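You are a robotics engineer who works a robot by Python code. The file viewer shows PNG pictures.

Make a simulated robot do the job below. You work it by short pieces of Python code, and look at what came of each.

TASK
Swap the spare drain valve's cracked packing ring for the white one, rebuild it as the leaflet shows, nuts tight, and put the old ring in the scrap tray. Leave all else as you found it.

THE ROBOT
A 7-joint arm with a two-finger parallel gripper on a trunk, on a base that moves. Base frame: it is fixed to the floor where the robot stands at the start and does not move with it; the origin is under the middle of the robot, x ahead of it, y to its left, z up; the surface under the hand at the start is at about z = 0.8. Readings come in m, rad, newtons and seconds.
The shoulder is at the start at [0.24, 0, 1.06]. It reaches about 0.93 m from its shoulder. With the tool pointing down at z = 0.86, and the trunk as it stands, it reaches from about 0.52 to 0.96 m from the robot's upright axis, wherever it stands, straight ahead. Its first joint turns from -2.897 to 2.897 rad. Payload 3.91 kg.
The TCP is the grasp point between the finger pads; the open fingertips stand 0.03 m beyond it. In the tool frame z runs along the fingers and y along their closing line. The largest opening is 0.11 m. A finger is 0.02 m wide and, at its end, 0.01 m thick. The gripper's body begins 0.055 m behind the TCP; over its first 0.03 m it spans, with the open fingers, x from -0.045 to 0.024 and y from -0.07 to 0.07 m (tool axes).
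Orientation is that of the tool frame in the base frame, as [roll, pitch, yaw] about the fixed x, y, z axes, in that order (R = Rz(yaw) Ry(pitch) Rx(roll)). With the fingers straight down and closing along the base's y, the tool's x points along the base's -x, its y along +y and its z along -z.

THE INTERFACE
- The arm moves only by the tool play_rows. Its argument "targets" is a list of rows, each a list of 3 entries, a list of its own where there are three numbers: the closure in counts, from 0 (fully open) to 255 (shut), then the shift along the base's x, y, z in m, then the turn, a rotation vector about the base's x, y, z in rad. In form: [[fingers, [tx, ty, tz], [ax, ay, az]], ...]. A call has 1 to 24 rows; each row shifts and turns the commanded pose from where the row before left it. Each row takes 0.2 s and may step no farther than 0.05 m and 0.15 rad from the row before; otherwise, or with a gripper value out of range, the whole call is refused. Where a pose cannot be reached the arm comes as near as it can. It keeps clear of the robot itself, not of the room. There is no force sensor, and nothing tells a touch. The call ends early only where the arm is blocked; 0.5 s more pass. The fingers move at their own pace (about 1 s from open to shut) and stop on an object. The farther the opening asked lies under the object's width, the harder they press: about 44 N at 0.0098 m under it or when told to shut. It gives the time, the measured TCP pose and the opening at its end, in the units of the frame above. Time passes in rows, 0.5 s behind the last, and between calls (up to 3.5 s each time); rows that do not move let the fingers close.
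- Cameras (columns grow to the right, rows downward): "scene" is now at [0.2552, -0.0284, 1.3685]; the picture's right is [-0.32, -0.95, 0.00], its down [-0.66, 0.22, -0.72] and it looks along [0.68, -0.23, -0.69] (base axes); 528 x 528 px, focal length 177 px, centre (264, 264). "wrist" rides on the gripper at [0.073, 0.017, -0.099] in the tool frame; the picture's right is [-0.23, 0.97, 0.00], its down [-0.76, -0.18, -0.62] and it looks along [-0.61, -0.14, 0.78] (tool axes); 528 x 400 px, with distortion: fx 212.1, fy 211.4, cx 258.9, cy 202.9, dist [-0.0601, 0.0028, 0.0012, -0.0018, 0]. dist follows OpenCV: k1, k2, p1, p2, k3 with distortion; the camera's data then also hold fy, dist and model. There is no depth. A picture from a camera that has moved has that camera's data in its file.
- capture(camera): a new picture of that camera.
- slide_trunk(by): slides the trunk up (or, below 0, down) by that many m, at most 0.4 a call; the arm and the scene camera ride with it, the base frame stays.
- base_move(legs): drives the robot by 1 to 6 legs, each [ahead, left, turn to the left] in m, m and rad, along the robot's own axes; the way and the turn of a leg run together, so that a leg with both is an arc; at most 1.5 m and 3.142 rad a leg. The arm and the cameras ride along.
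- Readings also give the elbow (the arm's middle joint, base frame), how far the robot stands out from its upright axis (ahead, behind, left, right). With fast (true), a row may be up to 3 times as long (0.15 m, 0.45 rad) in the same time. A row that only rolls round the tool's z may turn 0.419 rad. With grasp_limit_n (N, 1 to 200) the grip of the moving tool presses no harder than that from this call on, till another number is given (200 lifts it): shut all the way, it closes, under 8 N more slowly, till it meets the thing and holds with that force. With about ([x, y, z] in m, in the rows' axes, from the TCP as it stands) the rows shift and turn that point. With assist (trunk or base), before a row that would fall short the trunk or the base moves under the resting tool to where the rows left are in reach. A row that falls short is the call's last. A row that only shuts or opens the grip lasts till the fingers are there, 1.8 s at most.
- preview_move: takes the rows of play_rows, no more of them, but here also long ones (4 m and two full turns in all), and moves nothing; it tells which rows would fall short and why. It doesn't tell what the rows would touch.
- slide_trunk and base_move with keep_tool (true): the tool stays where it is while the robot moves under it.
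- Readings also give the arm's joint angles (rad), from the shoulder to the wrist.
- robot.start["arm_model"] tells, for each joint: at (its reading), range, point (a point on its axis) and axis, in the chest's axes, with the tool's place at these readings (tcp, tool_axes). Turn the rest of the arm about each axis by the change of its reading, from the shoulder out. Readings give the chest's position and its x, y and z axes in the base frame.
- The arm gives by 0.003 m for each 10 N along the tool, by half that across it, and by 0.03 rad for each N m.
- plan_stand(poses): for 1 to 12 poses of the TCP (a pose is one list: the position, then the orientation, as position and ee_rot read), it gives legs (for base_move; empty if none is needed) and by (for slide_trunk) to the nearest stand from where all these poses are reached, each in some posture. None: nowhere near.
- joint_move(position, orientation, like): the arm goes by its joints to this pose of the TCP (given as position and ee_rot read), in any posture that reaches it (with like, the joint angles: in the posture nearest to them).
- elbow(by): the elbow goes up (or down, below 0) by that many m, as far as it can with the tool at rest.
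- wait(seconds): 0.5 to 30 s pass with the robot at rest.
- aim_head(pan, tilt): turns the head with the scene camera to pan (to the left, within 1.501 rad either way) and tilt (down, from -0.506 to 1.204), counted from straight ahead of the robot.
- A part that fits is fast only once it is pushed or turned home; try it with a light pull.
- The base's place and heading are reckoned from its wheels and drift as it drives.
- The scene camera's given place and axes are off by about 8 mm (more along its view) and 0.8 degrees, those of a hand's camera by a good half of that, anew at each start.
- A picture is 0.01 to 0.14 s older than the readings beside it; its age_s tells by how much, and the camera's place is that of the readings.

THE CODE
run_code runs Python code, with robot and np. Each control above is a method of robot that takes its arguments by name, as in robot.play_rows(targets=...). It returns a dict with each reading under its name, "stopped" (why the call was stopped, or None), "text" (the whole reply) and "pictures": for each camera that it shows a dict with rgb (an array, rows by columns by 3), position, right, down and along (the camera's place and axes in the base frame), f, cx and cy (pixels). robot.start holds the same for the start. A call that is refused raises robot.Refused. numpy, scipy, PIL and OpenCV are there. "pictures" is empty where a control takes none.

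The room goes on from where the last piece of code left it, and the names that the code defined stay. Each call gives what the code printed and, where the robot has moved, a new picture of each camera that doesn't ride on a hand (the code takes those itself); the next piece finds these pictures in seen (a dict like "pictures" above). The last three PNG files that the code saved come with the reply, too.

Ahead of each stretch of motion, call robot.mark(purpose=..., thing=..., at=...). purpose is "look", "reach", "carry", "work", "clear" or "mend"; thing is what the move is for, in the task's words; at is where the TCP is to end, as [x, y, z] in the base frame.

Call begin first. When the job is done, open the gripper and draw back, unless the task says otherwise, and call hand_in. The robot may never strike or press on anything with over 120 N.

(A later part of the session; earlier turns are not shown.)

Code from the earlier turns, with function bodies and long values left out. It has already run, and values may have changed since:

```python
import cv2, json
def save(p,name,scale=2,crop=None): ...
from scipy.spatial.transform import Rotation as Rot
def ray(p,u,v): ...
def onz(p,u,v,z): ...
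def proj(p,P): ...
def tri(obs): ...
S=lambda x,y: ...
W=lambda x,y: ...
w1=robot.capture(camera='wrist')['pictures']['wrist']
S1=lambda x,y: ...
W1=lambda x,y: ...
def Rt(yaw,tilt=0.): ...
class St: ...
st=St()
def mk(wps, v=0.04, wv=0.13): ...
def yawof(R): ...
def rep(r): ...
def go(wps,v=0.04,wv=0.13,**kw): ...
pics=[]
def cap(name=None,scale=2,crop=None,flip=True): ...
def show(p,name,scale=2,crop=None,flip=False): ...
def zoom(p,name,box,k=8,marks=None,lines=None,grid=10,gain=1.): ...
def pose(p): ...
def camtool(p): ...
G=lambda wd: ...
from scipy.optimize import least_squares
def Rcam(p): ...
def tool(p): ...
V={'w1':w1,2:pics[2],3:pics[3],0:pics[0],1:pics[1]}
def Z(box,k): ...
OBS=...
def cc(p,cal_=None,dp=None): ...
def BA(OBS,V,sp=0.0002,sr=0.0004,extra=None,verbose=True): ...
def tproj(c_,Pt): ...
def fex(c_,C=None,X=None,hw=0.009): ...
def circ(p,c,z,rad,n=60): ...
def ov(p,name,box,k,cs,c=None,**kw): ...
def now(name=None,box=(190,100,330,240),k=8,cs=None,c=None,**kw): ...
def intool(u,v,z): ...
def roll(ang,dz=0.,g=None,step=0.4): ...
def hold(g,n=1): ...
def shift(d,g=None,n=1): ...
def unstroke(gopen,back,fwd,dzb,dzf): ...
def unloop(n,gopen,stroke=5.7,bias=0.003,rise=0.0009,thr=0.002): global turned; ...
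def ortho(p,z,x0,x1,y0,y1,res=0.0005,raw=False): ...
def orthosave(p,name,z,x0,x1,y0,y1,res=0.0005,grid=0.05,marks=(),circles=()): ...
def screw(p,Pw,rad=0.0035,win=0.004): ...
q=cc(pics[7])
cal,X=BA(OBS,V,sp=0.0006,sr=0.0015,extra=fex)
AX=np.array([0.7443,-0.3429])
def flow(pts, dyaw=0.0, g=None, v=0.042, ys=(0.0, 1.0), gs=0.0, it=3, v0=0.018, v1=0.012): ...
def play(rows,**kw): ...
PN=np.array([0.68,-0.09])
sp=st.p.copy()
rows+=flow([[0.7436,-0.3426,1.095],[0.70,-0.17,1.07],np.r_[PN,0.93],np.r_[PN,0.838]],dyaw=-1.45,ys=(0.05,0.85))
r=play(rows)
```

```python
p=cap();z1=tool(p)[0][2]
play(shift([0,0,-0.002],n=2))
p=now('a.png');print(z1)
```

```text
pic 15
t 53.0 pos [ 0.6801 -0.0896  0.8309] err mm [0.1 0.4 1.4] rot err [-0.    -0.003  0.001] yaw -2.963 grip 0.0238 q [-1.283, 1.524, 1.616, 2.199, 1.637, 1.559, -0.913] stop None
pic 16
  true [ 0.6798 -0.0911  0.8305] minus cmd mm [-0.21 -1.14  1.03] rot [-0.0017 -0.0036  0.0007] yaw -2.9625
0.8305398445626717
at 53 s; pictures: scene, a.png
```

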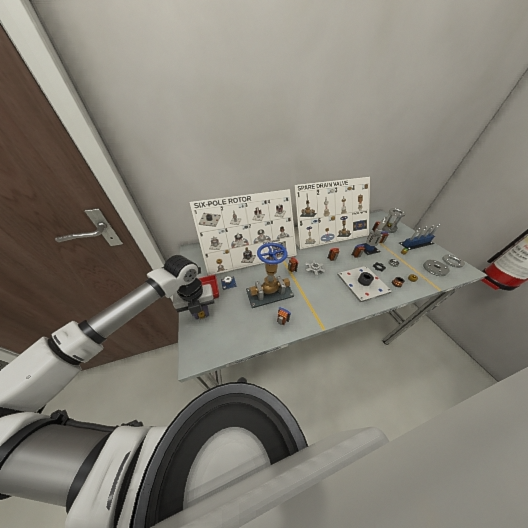

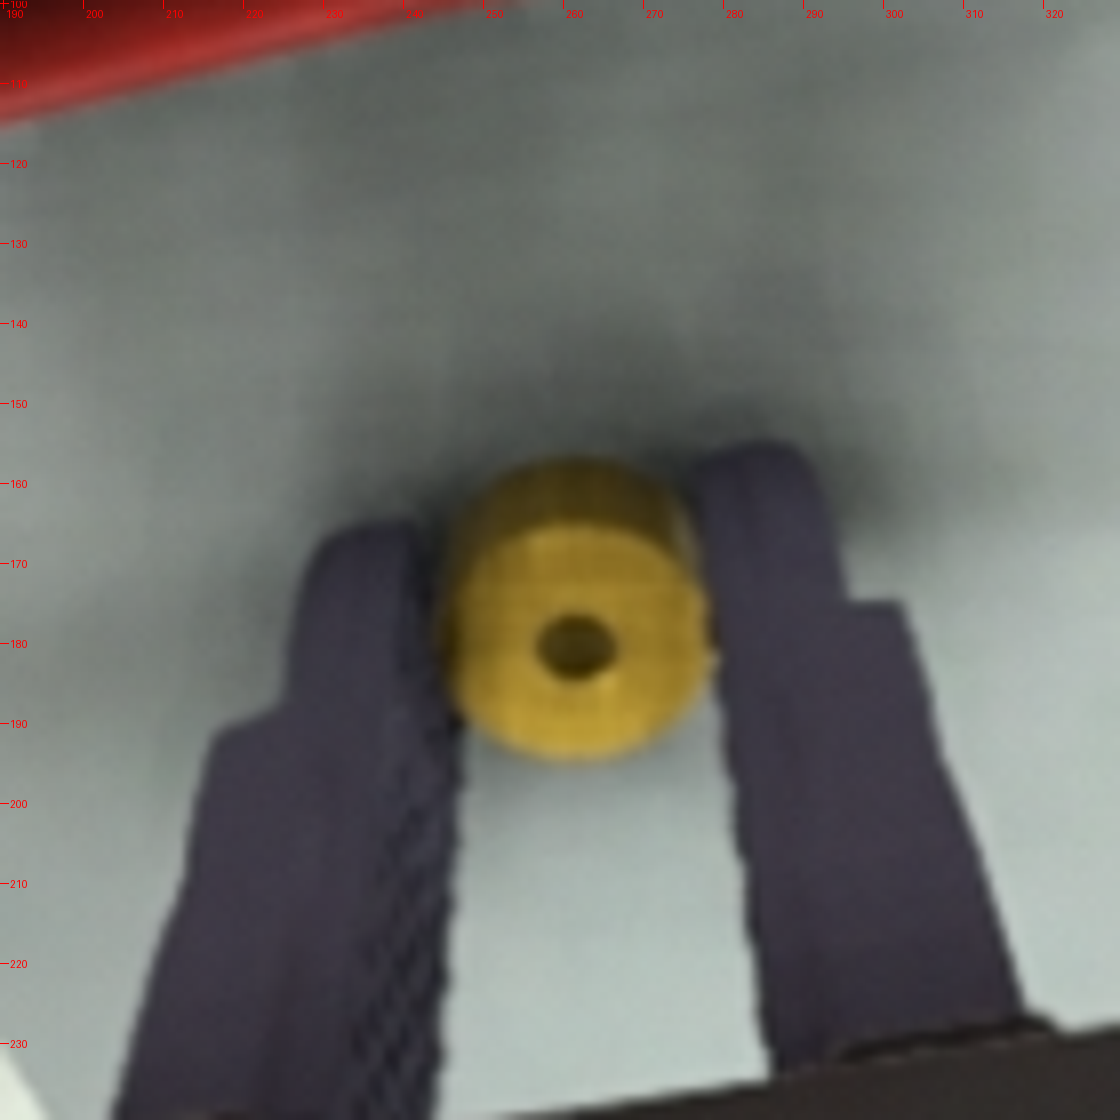

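```python
PN_pose=(st.p.copy(),st.yaw)
def bluemask(p):
    a=p['rgb'].astype(float);return (a[...,2]-a[...,0])/(a.sum(2)+30)
def rimpts(p,c,z,Rr=0.042,rr=0.0058,N=72):
    q=cc(p);m=bluemask(p).astype(np.float32);out=[]
    for t in np.linspace(0,2*np.pi,N,endpoint=False):
        e=np.array([np.cos(t),np.sin(t),0])
        for sg in(1,-1):
            ds=np.linspace(0,0.016,65)
            uv=proj(q,np.r_[c,z]+np.outer(Rr+sg*ds,e)).astype(np.float32)
            vals=cv2.remap(m,uv[None,:,0],uv[None,:,1],cv2.INTER_LINEAR)[0]
            if vals[:8].min()<0.15 or abs(vals[-12:]).max()>0.04: continue
            i=np.argmax(vals<0.09)
            out.append(ray(q,*uv[i]))
    return out
def fitrim(ps,c,z):
    RR=sum([rimpts(p,c,z) for p in ps],[]);t=np.linspace(0,2*np.pi,720)
    def res(x):
        C=np.c_[x[0]+x[3]*np.cos(t),x[1]+x[3]*np.sin(t),np.full(720,x[2])]
        return [(np.linalg.norm(np.cross(C-o,d),axis=1).min()-x[4])*1000 for o,d in RR]
    s_=least_squares(res,[*c,z,0.042,0.0055],loss='soft_l1',f_scale=0.3,x_scale=.001);print(len(RR),s_.x,np.std(s_.fun));return s_.x
fitrim([w1,pics[2],pics[3],pics[7],pics[8]],AX,1.0105)
```

```text
324 [ 0.7445 -0.3429  1.0106  0.0416  0.0059] 0.45316066780134606
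at 53 s; pictures: none, as the robot has not moved
```

```python
def seq(*parts):
    # parts: row lists or functions giving rows from the running commanded state
    sp,sg,sy=st.p.copy(),st.g,st.yaw;rows=[]
    for f in parts:
        rr=f() if callable(f) else f
        for g,t,a in rr: st.p=st.p+np.array(t);st.g=g;st.yaw+=a[2]
        rows+=rr
    st.p,st.g,st.yaw=sp,sg,sy
    return rows
robot.mark(purpose='clear',thing='wheel nut',at=[0.68,-0.09,0.86])
play(hold(G(0.045))+shift([0,0,0.012],g=G(0.045))+shift([0,0,0.022],g=G(0.045)))
p=cap()
robot.mark(purpose='reach',thing='handwheel',at=[*AX,1.0365])
play(flow([[0.68,-0.10,0.97],[0.70,-0.20,1.10],np.r_[AX,1.10],np.r_[AX,1.058]],dyaw=1.742-st.yaw,g=0,ys=(0,0.9),v0=0.03))
p=now('a.png',(150,60,380,240),5,cs=[(1.0106,0.0475),(1.0165,0.012),(1.030,0.003)])
```

```text
t 54.5 pos [ 0.6798 -0.0904  0.8633] err mm [-0.2 -0.4 -0.2] rot err [ 0.    -0.005  0.001] yaw -2.963 grip 0.0448 q [-1.283, 1.566, 1.543, 2.203, 1.562, 1.592, -0.916] stop None
pic 17
t 57.2 pos [ 0.744  -0.3439  1.0575] err mm [-0.3 -1.  -0.5] rot err [-0.003 -0.002 -0.003] yaw 1.739 grip 0.1102 q [-0.538, 1.847, 1.236, 1.855, 1.206, 1.796, 0.176] stop None
pic 18
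  true [ 0.745  -0.343   1.0582] minus cmd mm [ 0.65 -0.12  0.24] rot [-0.0023 -0.0034 -0.004 ] yaw 1.7380
at 57 s; pictures: scene, a.png
```

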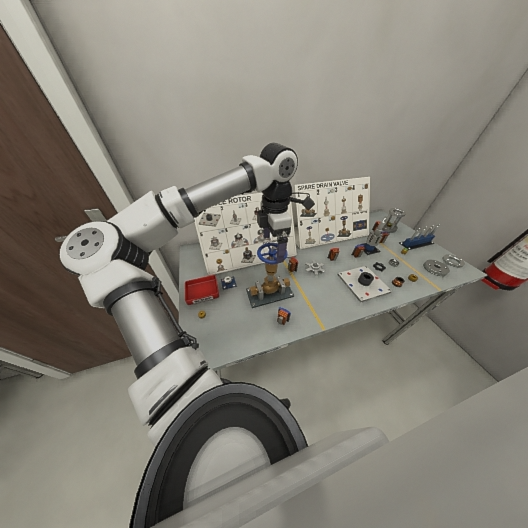

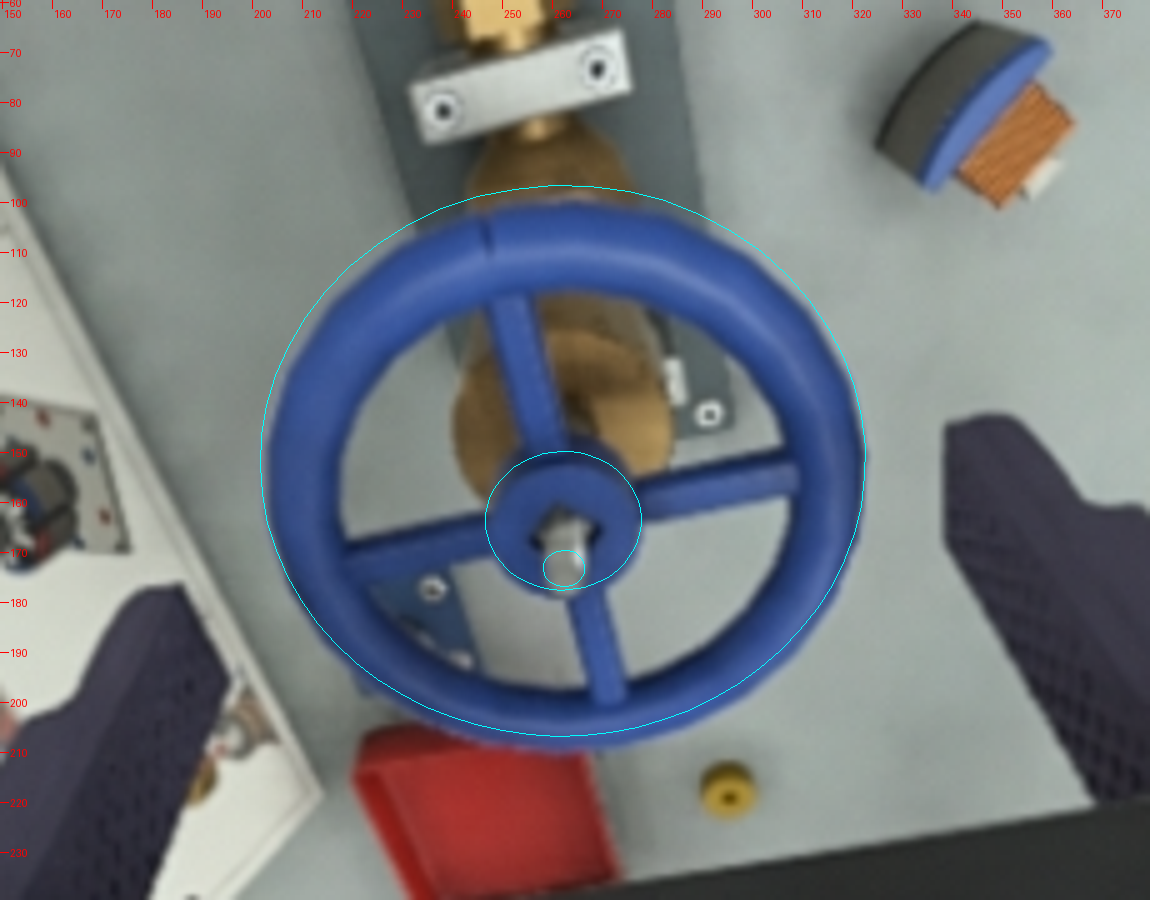

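```python
p=cap()
X['cBL']=X['cFL']+X['cBR']-X['cFR']
q=cc(p)
for n in ['pFL','pFR','pBR','cFR','cBR','sFR']:
    sc,Q,uv=screw(p,X[n]);print(n,round(sc,2),(Q-X[n])*1000)
fitrim([p],AX,1.0106)
zoom(p,'a.png',(235,135,290,190),18,lines=[circ(q,AX,1.030,.003),circ(q,AX,1.0165,.012)],gain=1.5)
print(p['age_s'],pics[-2]['age_s'],tool(p)[0],tool(pics[-2])[0])
```

```text
pic 19
pFL 0.94 [-0.2  2.2  0. ]
pFR 0.96 [-0.6  2.   0. ]
pBR 0.95 [-0.4  2.   0. ]
cFR 0.58 [-4.  -1.4  0. ]
cBR 0.57 [ 3.2 -1.4  0. ]
sFR 0.65 [-0.8  1.6  0. ]
99 [ 0.7413 -0.4213  1.1625 -0.      0.    ] 1.67867241512708e-06
0.043 0.043 [ 0.745  -0.343   1.0582] [ 0.745  -0.343   1.0582]
at 57 s; pictures: a.png
```

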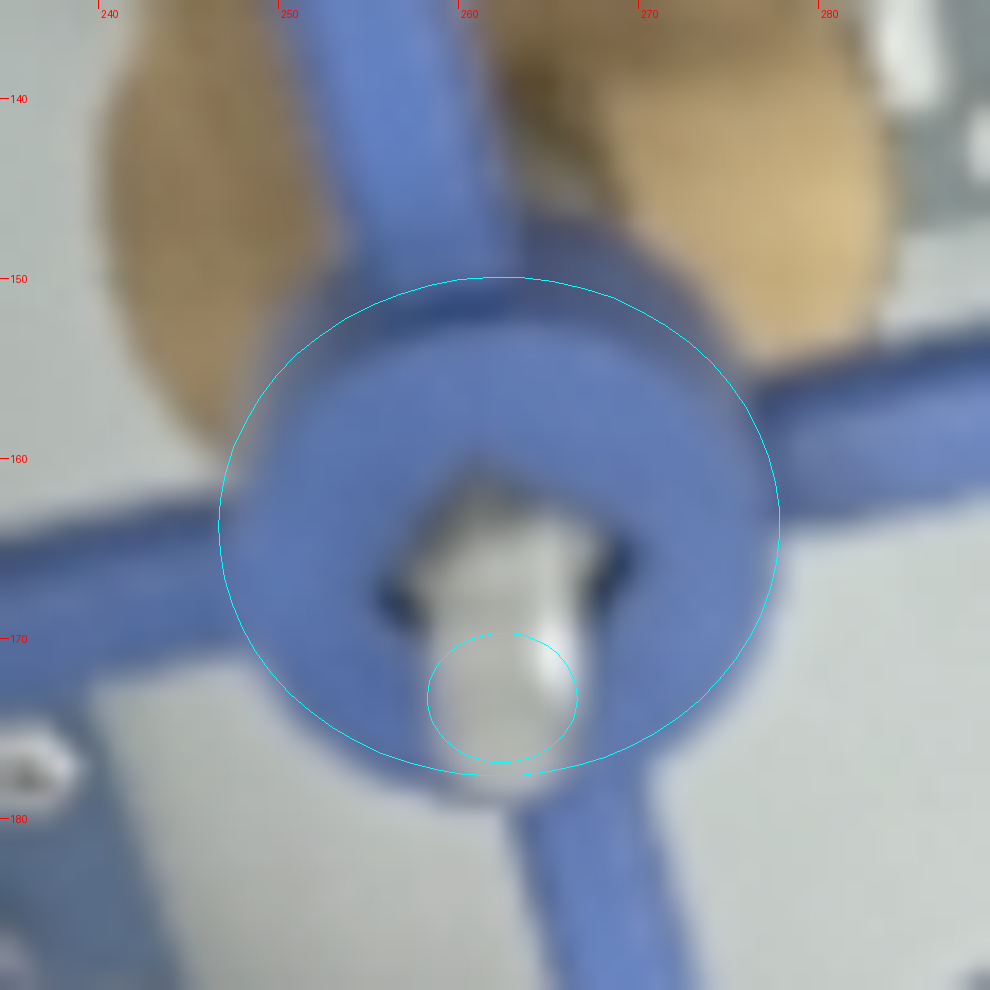

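```python
LM=['pFL','pFR','pBR','pBL','sFR','sBR','sFL']
def locate(p,extra=(),verbose=True):
    ob=[]
    for n in LM:
        uv0=proj(cc(p),X[n])[0]
        if not(6<uv0[0]<520 and 6<uv0[1]<240):continue
        sc,Q,uv=screw(p,X[n])
        if sc>0.78 and np.abs(Q-X[n]).max()<0.0039: ob.append((X[n],uv))
    ob+=list(extra)
    P,R=tool(p);pr=np.array(p['r']['position'])-P
    def res(d):
        q=cc(p,None,d);return np.concatenate([(d[:3]-pr/2)/0.001,d[3:]/0.002]+[(proj(q,Pw)[0]-uv)/0.2 for Pw,uv in ob])
    d=least_squares(res,np.zeros(6),loss='soft_l1',x_scale=.001).x
    p['dp']=d;p['P']=P+d[:3];p['R']=Rot.from_rotvec(d[3:])*R
    if verbose: print('  located',len(ob),p['P'],'d',d*1000,'tilt',(p['R']*Rt(yawof(p['R'])).inv()).as_rotvec(),'resid',np.abs(res(d)[6:]).max()*.2 if ob else None)
    return p['P'],p['R']
P,R=locate(p,[(np.r_[AX,1.030],(262.3,175.2))])
play(shift(np.r_[AX,1.0365]-P,n=2))
p=cap();P,R=locate(p)
zoom(p,'a.png',(150,60,380,240),5,lines=[circ(cc(p,None,p['dp']),AX,1.0106,.0475)])
```

```text
located 4 [ 0.7447 -0.3445  1.0582] d [-0.2063 -1.4679 -0.086  -2.0422 -2.1117  0.8965] tilt [-0.0044 -0.0056  0.    ] resid 0.15940171925819868
t 58.0 pos [ 0.7454 -0.341   1.0367] err mm [1.5 0.3 0.4] rot err [-0.005 -0.005 -0.002] yaw 1.740 grip 0.1102 q [-0.55, 1.819, 1.265, 1.888, 1.236, 1.768, 0.171] stop None
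pic 20
  located 3 [ 0.7457 -0.3424  1.0369] d [ 2.0117 -1.0144 -0.035  -0.7156 -0.7148  0.0408] tilt [-0.0039 -0.0031  0.    ] resid 0.022733491707668918
at 58 s; pictures: scene, a.png
```

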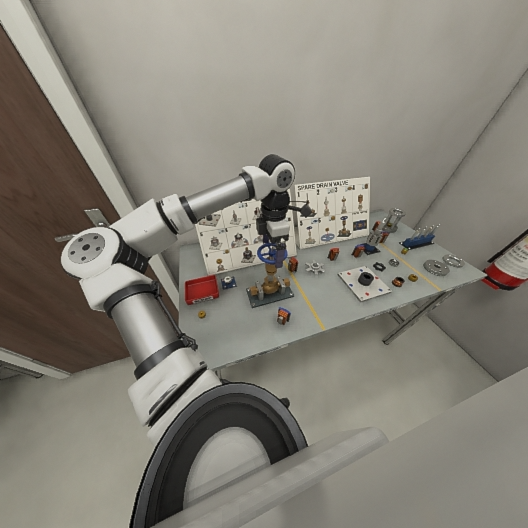

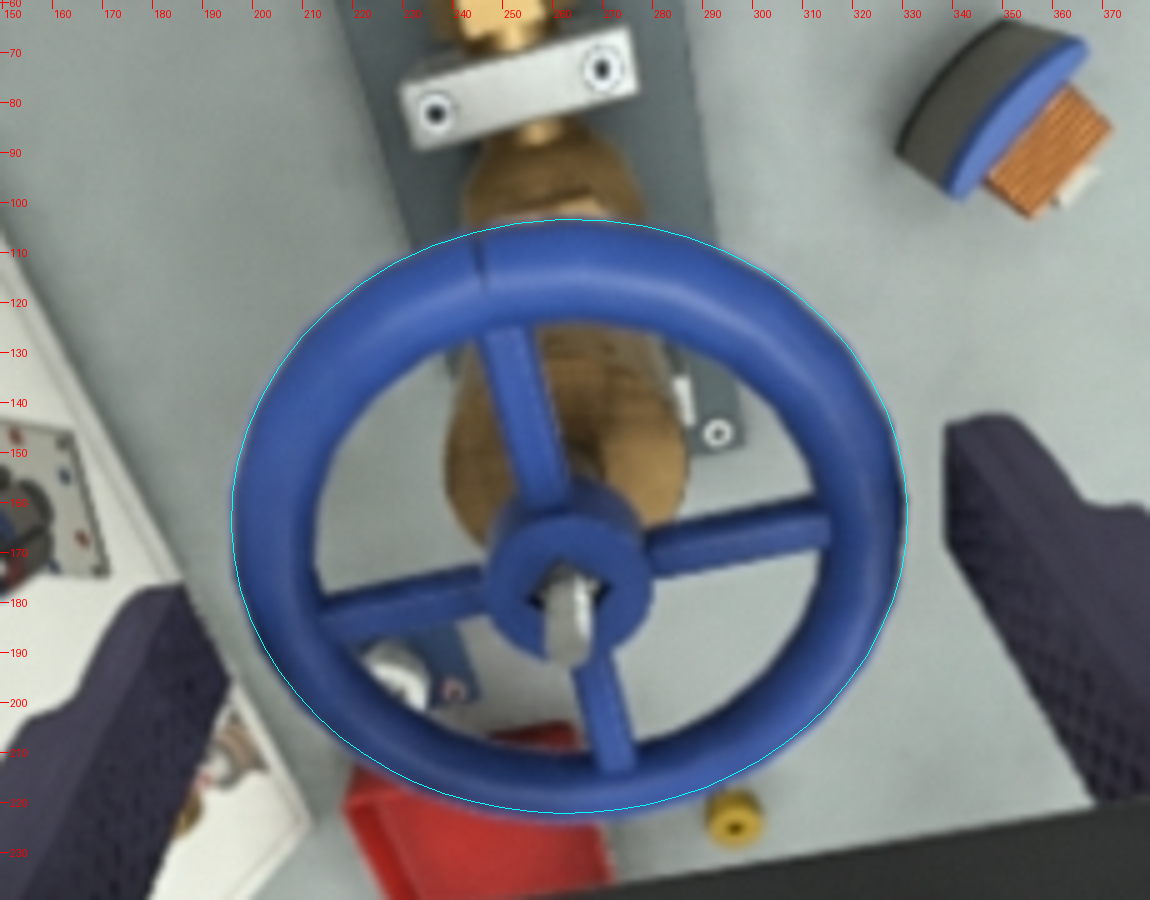

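```python
play(shift([-0.001,-0.0003,0],g=255)+hold(255))
p=cap();P,R=locate(p);REF={'wheel':p};print(st.p)
zoom(p,'a.png',(150,60,380,240),5)
robot.mark(purpose='work',thing='handwheel',at=[*AX,1.072])
play(shift([0,0,0.012],n=3)+shift([0,0,0.023],n=2))
p=cap();P,R=locate(p)
zoom(p,'b.png',(150,60,380,240),5)
```

```text
t 59.2 pos [ 0.744  -0.3425  1.0353] err mm [ 1.1 -0.9 -1. ] rot err [-0.002  0.002 -0.002] yaw 1.740 grip 0.0949 q [-0.548, 1.819, 1.265, 1.888, 1.23, 1.772, 0.169] stop None
pic 21
  located 3 [ 0.7439 -0.3427  1.0365] d [ 0.8158 -1.2515 -0.1019 -0.4132 -0.2076 -0.6054] tilt [-0.0032  0.0029 -0.    ] resid 0.10309614836614855
[ 0.7429 -0.3416  1.0363]
t 60.6 pos [ 0.7423 -0.3414  1.0712] err mm [-0.6  0.2 -0.1] rot err [-0.003  0.002 -0.002] yaw 1.740 grip 0.0949 q [-0.539, 1.866, 1.215, 1.838, 1.178, 1.817, 0.182] stop None
pic 22
  located 3 [ 0.7429 -0.3432  1.0719] d [ 0.8017 -1.1165 -0.4438 -0.9918 -0.6422  0.1914] tilt [-0.0014  0.002  -0.    ] resid 0.04889373245879369
at 61 s; pictures: scene, a.png, b.png
```

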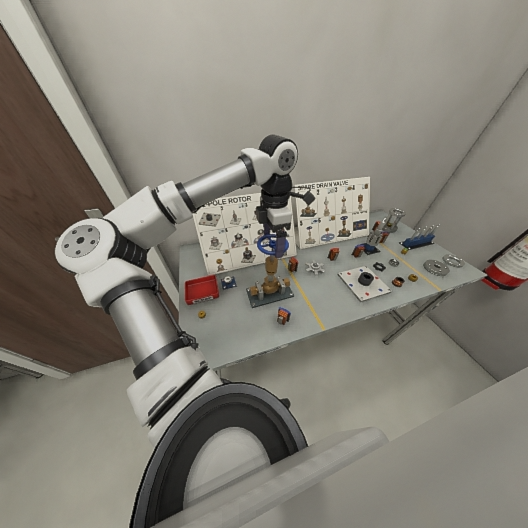

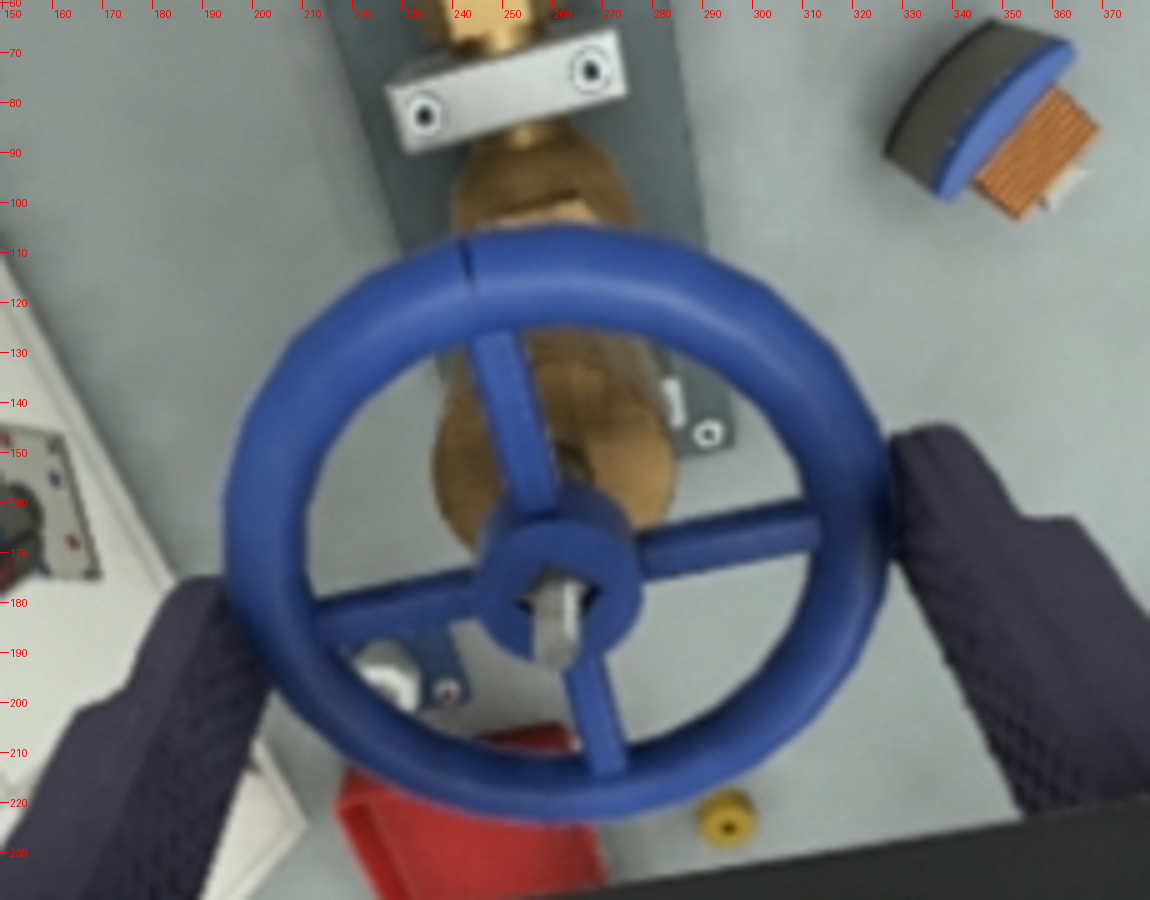

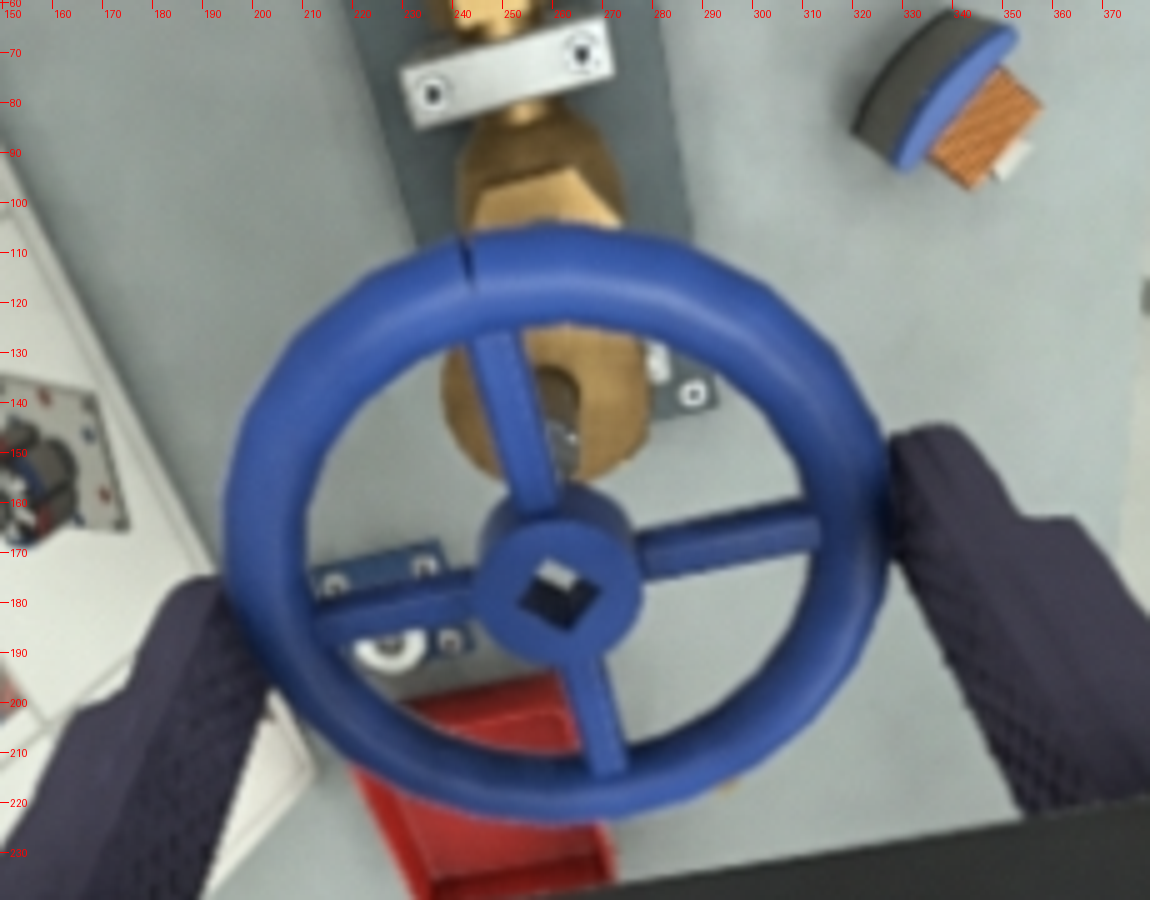

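```python
PW=np.array([0.628,-0.17])
rows=flow([[0.742,-0.34,1.092],[0.665,-0.205,1.085],np.r_[PW,0.97],np.r_[PW,0.837]],dyaw=-1.4,ys=(0.05,0.85))
print(len(rows),robot.preview_move(targets=rows)['text'])
robot.mark(purpose='carry',thing='handwheel',at=[*PW,0.831])
r=play(rows);print(r['elbow'])
play(shift([0,0,-0.008],n=3))
p=now('a.png',(100,20,440,250),4)
```

```text
13 every row is in reach
t 63.7 pos [ 0.6265 -0.171   0.8368] err mm [-1.5 -1.  -0.2] rot err [-0.001  0.005 -0.004] yaw 0.338 grip 0.0949 q [-1.215, 1.525, 1.62, 2.426, 1.634, 1.576, 1.773] stop None
[0.4125, 0.1193, 1.0438]
t 64.5 pos [ 0.6263 -0.171   0.832 ] err mm [-1.7 -1.   3. ] rot err [ 0.002  0.003 -0.002] yaw 0.340 grip 0.0949 q [-1.213, 1.52, 1.635, 2.423, 1.649, 1.569, 1.773] stop None
pic 23
  true [ 0.6272 -0.1698  0.8311] minus cmd mm [-0.76  0.21  2.09] rot [ 0.0009  0.0016 -0.0032] yaw 0.3388
at 65 s; pictures: scene, a.png
```

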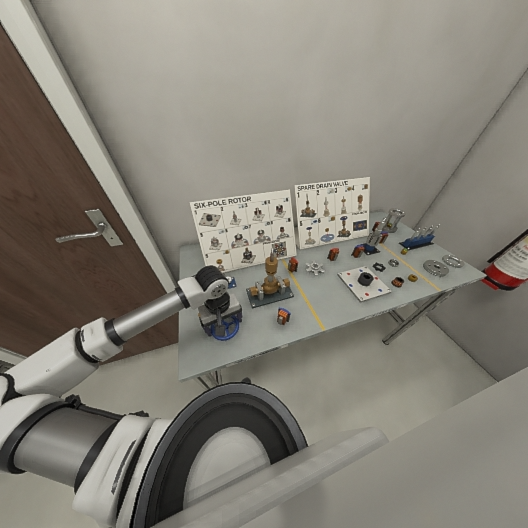

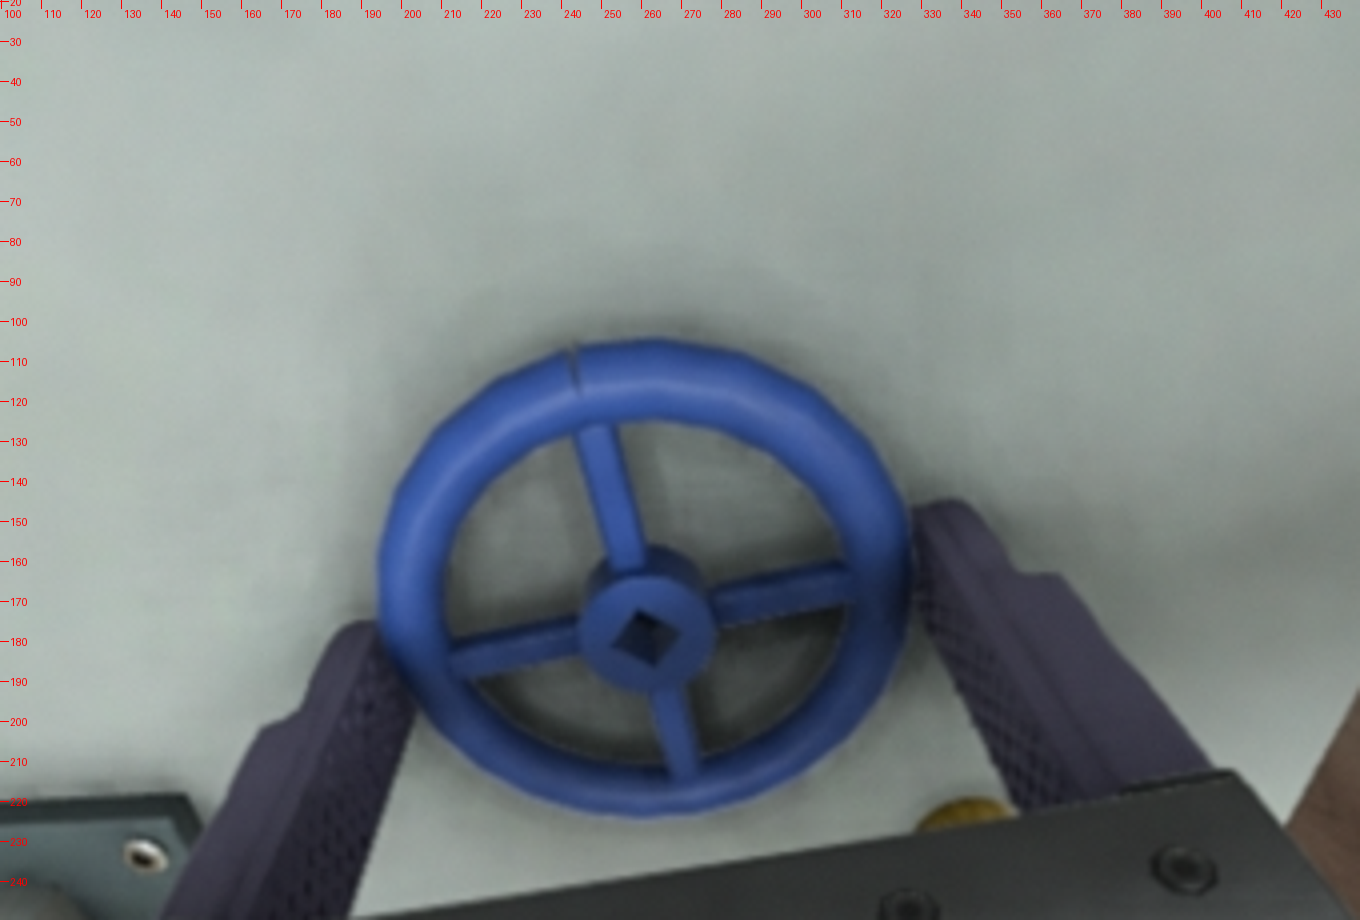

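```python
PW_pose=(st.p.copy(),st.yaw)
robot.mark(purpose='clear',thing='handwheel',at=[*PW,0.865])
play(shift([0,0,0.002],g=0)+hold(0)+shift([0,0,0.012],g=0)+shift([0,0,0.022],g=0))
p=cap();REF['wheel_table']=p
robot.mark(purpose='reach',thing='packing nut',at=[*AX,0.988])
play(flow([np.r_[PW,0.98],[0.68,-0.25,1.10],np.r_[AX,1.105],np.r_[AX,1.035]],dyaw=-0.93-st.yaw,g=G(0.058),ys=(0,0.8),gs=0.2,v0=0.03))
p=cap();P,R=locate(p)
q=cc(p,None,p['dp'])
zoom(p,'a.png',(190,90,330,230),8,lines=[circ(q,AX,z,rad) for z,rad in[(1.030,.003),(1.004,.006),(0.98,.02),(0.94,.02)]],gain=1.3)
zoom(REF['wheel_table'],'b.png',(100,20,440,250),3)
```

```text
t 65.7 pos [ 0.6275 -0.1695  0.8635] err mm [-0.5  0.5 -1.5] rot err [ 0.002  0.003 -0.003] yaw 0.339 grip 0.1097 q [-1.211, 1.562, 1.539, 2.428, 1.552, 1.6, 1.77] stop None
pic 24
t 68.5 pos [ 0.7457 -0.343   1.0337] err mm [ 1.4 -0.1 -1.3] rot err [ 0.003  0.001 -0.004] yaw -0.934 grip 0.0581 q [-0.548, 1.84, 1.292, 1.885, 1.223, 1.745, 2.85] stop None
pic 25
  located 4 [ 0.7459 -0.3434  1.0342] d [-0.7333  0.2096  0.3754 -0.5903  0.5045  1.7253] tilt [0.003  0.0026 0.    ] resid 0.1456363216263128
at 69 s; pictures: scene, a.png, b.png
```

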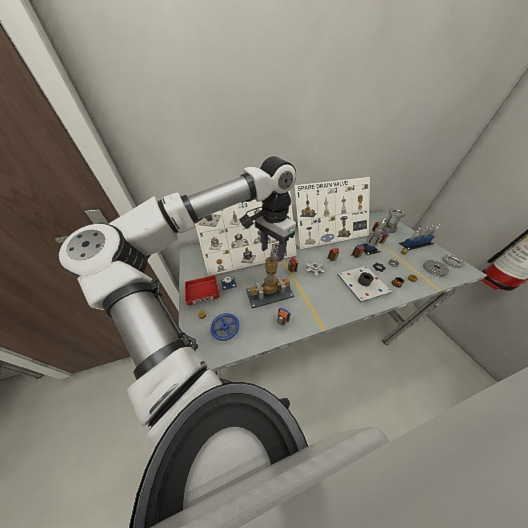

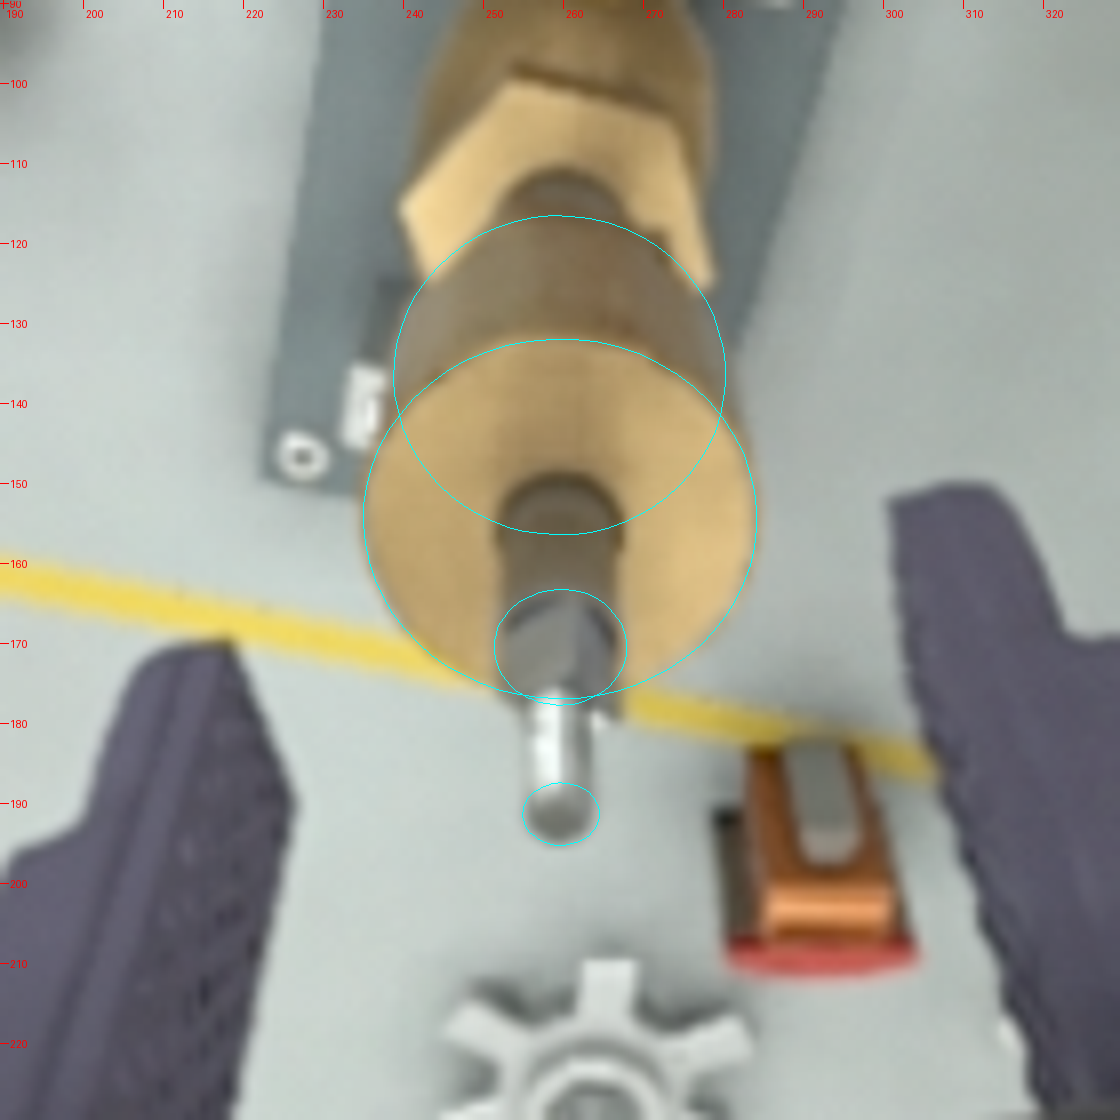

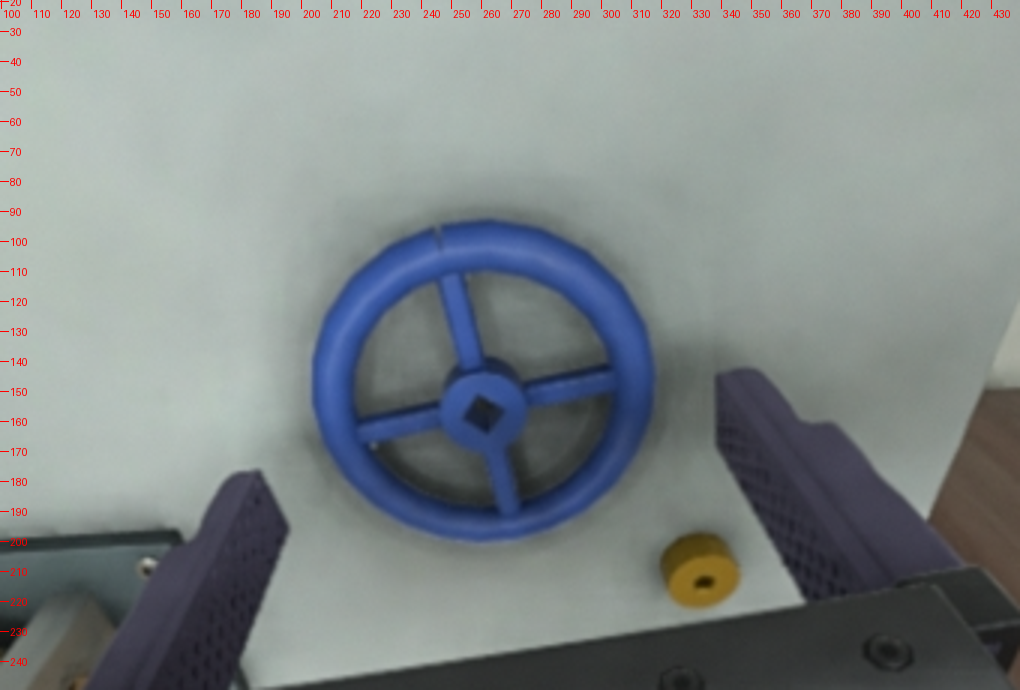

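```python
play(flow([st.p+np.r_[AX,0.988]-P+[0.0004,0,0]],v1=0.008))
p=cap();P,R=locate(p)
d=np.r_[AX,0.988]-P;d[2]=0
play(shift(d*0.8,g=255)+hold(255))
p=cap();P,R=locate(p);REF['pnut']=p;print(st.p)
zoom(p,'a.png',(190,110,330,250),7,gain=1.3)
robot.mark(purpose='work',thing='packing nut',at=[*AX,0.99])
play(roll(0.9,0.0002,step=0.15));turned=0.9
play(roll(4.7,0.0015,step=0.4));turned+=4.7
p=cap();P,R=locate(p)
zoom(p,'b.png',(190,110,330,250),7,gain=1.3)
```

```text
t 69.7 pos [ 0.7429 -0.3434  0.9878] err mm [-0.2 -1.  -1. ] rot err [ 0.003  0.001 -0.004] yaw -0.934 grip 0.0581 q [-0.562, 1.799, 1.367, 1.944, 1.281, 1.677, 2.834] stop None
pic 26
  located 3 [ 0.7435 -0.3426  0.9895] d [ 0.7699  0.6453  0.6423 -0.0193 -0.3183  0.8231] tilt [0.0016 0.0016 0.    ] resid 0.17756081360803933
t 70.6 pos [ 0.7441 -0.3431  0.9875] err mm [ 0.4 -0.5 -1.3] rot err [ 0.002  0.002 -0.004] yaw -0.934 grip 0.0412 q [-0.562, 1.798, 1.367, 1.943, 1.281, 1.677, 2.838] stop None
pic 27
  located 2 [ 0.7439 -0.3427  0.9887] d [ 0.6762 -0.1916 -1.381   0.0309 -0.1714  0.1635] tilt [ 0.0029  0.0014 -0.    ] resid 0.036777042541018545
[ 0.7437 -0.3426  0.9888]
t 72.2 pos [ 0.7442 -0.3429  0.9878] err mm [ 0.5 -0.3 -1.2] rot err [-0.001  0.005 -0.004] yaw -0.034 grip 0.0412 q [-0.581, 1.887, 1.422, 1.943, 1.218, 1.588, 1.967] stop None
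t 75.0 pos [ 0.7436 -0.3425  0.9902] err mm [-0.1  0.1 -0.3] rot err [ 0.003  0.    -0.   ] yaw -1.614 grip 0.0412 q [-0.585, 1.93, 1.452, 1.944, 1.194, 1.548, -2.723] stop None
pic 28
  located 3 [ 0.7445 -0.3423  0.9906] d [ 1.1049  0.3942  0.6884  0.2889 -0.4931  2.3531] tilt [ 0.0004 -0.0001 -0.    ] resid 0.12268815401864686
at 75 s; pictures: scene, a.png, b.png
```

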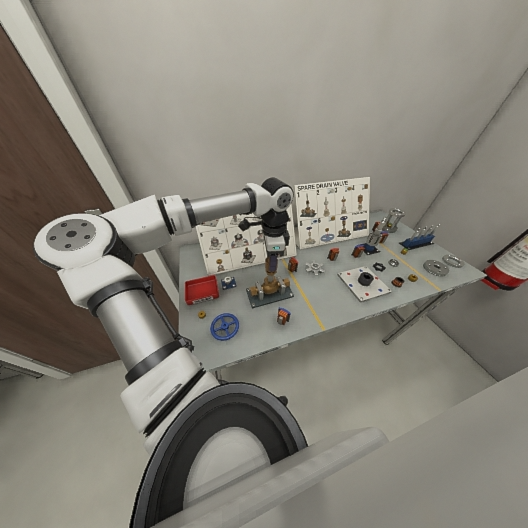

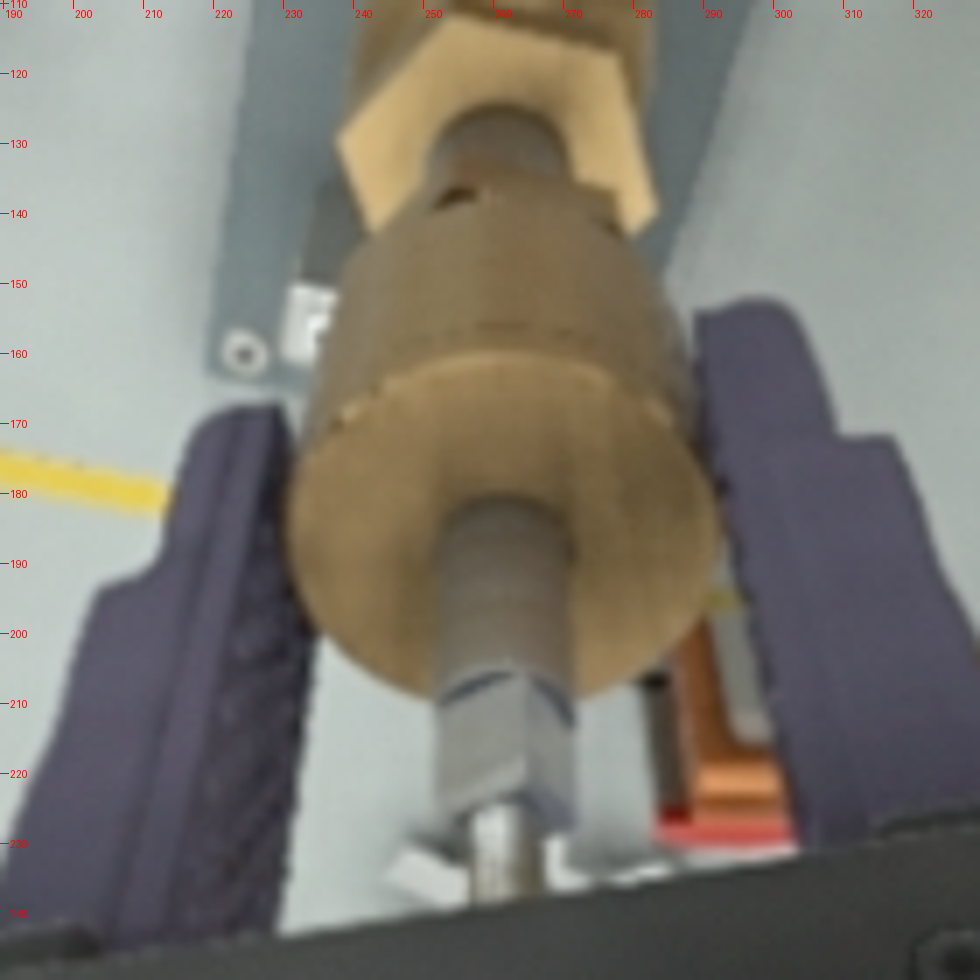

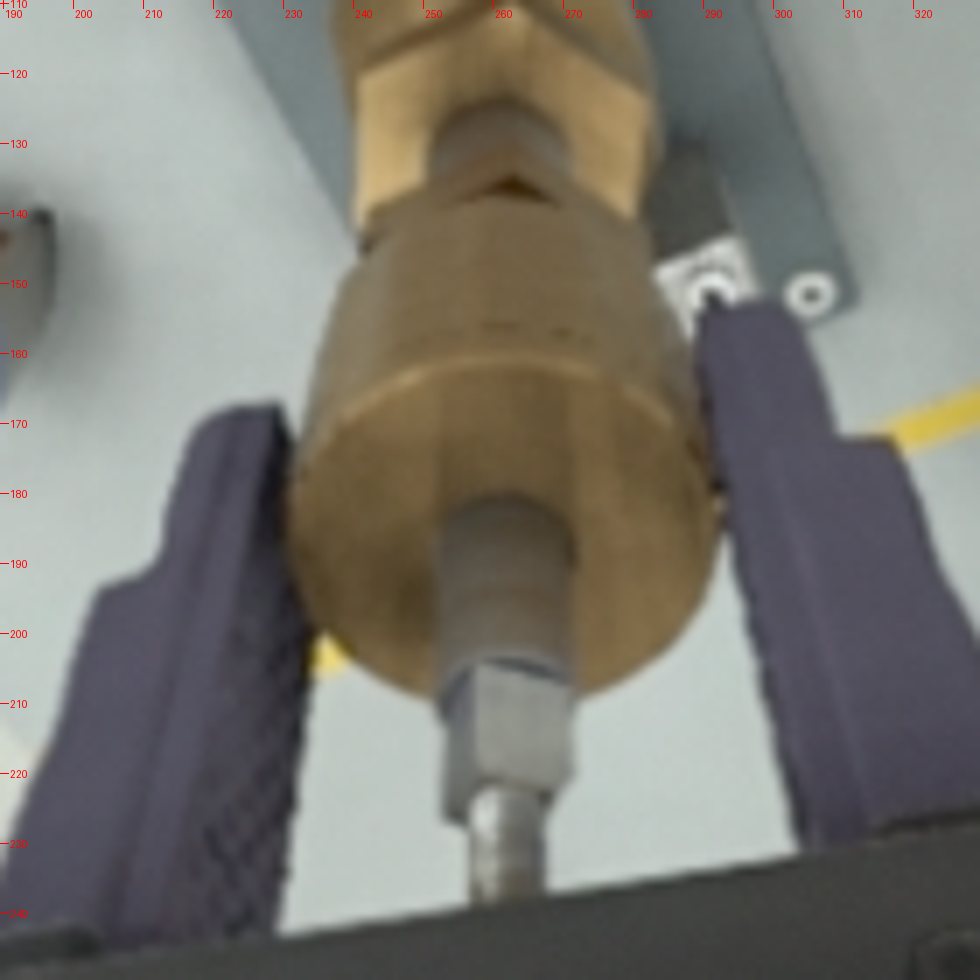

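```python
gp=G(0.053)
def unloop(n,gopen,stroke,bias,rise,thr=0.002):
    global turned
    for i in range(n):
        play(shift([0,0,-bias+0.0005],g=gopen)+roll(-stroke,0,g=gopen,step=0.41)+hold(255))
        z0=st.r['position'][2]
        play(roll(stroke/3,bias-0.0005+rise/3,g=255,step=0.41)+roll(2*stroke/3,rise*2/3,g=255,step=0.41));turned+=stroke
        p=cap();z1=(tool(p)[0][2]+st.r['position'][2])/2
        lag=st.p[2]-z1;print('turned',turned,'rise',z1-z0,'lag',lag)
        if lag<thr: return True
    return False
free=unloop(1,gp,5.6,0.0035,0.0018)
p=pics[-1];locate(p);zoom(p,'b.png',(190,110,330,250),7,gain=1.3)
```

```text
t 79.5 pos [ 0.7432 -0.3421  0.986 ] err mm [-0.5  0.5 -1.5] rot err [-0.001  0.003 -0.002] yaw -0.932 grip 0.0411 q [-0.539, 1.691, 1.306, 1.946, 1.353, 1.772, 2.81] stop None
t 83.0 pos [ 0.7443 -0.3421  0.9881] err mm [ 0.6  0.5 -4.2] rot err [ 0.001  0.004 -0.005] yaw -1.619 grip 0.0411 q [-0.583, 1.913, 1.442, 1.944, 1.204, 1.564, -2.723] stop None
pic 29
turned 11.2 rise 0.00224925465759207 lag 0.004084858656261514
  located 3 [ 0.745  -0.3423  0.9892] d [ 0.4493 -0.3297  0.7878 -0.227  -0.4139  1.4381] tilt [0.0013 0.0048 0.    ] resid 0.1392727021497535
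at 83 s; pictures: scene, b.png
```

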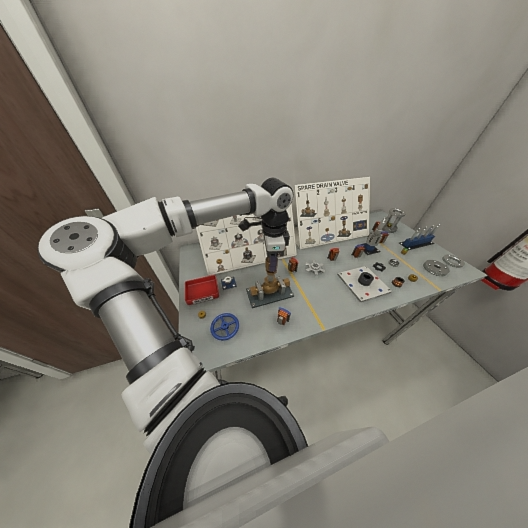

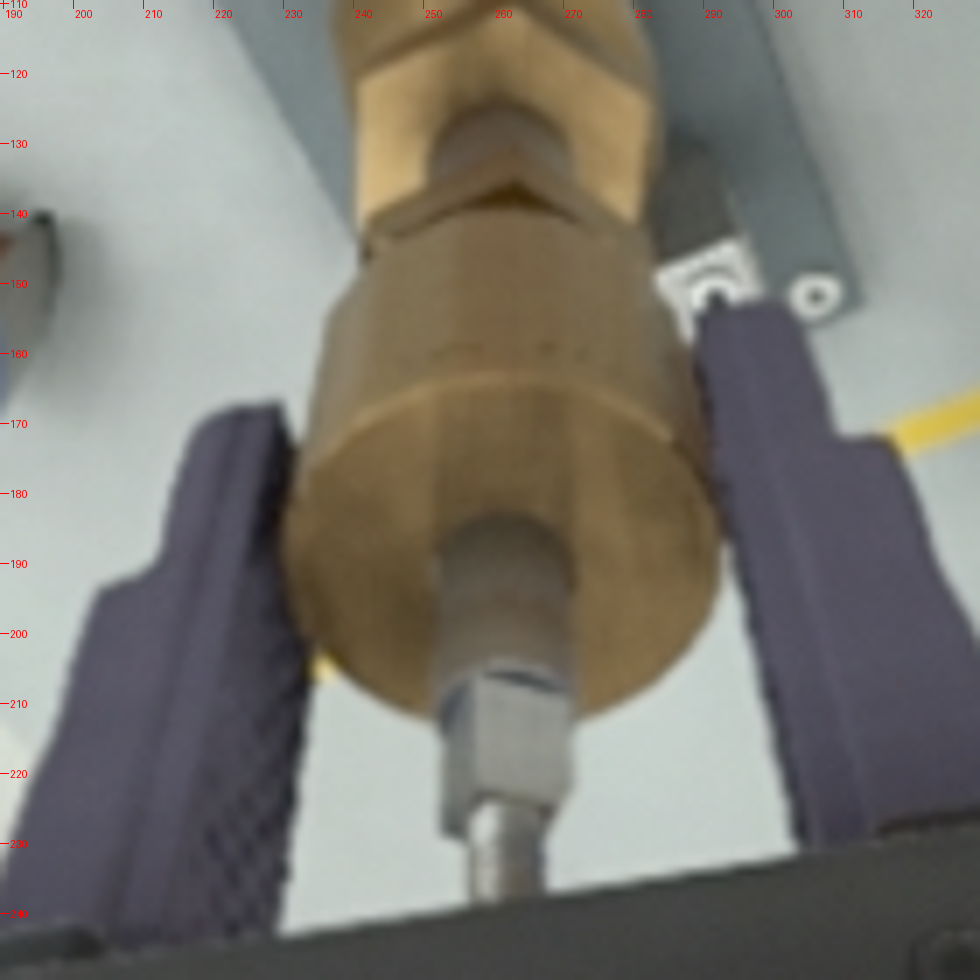

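```python
free=unloop(3,gp,5.6,0.0035,0.0018,thr=0.0023)
p=pics[-1];locate(p);zoom(p,'b.png',(190,110,330,250),7,gain=1.3)
```

```text
t 87.5 pos [ 0.7431 -0.342   0.9896] err mm [-0.6  0.6  0.3] rot err [-0.001 -0.    -0.005] yaw -0.935 grip 0.0414 q [-0.55, 1.719, 1.325, 1.951, 1.335, 1.74, 2.82] stop None
t 90.9 pos [ 0.7432 -0.3422  0.99  ] err mm [-0.5  0.4 -4.1] rot err [ 0.     0.001 -0.007] yaw -1.621 grip 0.0414 q [-0.586, 1.915, 1.44, 1.946, 1.203, 1.564, -2.721] stop None
pic 30
turned 16.799999999999997 rise 0.0005106837378119344 lag 0.004023429576041959
t 95.3 pos [ 0.7438 -0.3433  0.9896] err mm [ 0.1 -0.7 -1.5] rot err [-0.001  0.003 -0.004] yaw -0.934 grip 0.0413 q [-0.545, 1.716, 1.314, 1.944, 1.335, 1.754, 2.815] stop None
t 98.8 pos [ 0.7428 -0.3424  0.9906] err mm [-0.9  0.2 -5.3] rot err [ 0.002  0.004 -0.002] yaw -1.616 grip 0.0413 q [-0.59, 1.944, 1.454, 1.944, 1.18, 1.541, -2.716] stop None
pic 31
turned 22.4 rise 0.0016271132795446785 lag 0.004707000034309572
t 103.2 pos [ 0.7426 -0.342   0.9911] err mm [-1.1  0.6 -1.8] rot err [ 0.003  0.001 -0.01 ] yaw -0.940 grip 0.041 q [-0.548, 1.733, 1.318, 1.944, 1.323, 1.745, 2.824] stop None
t 106.8 pos [ 0.7443 -0.3422  0.9953] err mm [ 0.6  0.4 -2.4] rot err [ 0.002 -0.002 -0.006] yaw -1.620 grip 0.041 q [-0.586, 1.93, 1.44, 1.941, 1.192, 1.557, -2.716] stop None
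pic 32
turned 28.0 rise 0.004416660766692337 lag 0.002217452547162324
  located 3 [ 0.7451 -0.3418  0.9953] d [ 1.3283  1.3043 -0.4277  0.7119 -0.4356  0.8347] tilt [-0.0012 -0.0006  0.    ] resid 0.20173830280162974
at 107 s; pictures: scene, b.png
```

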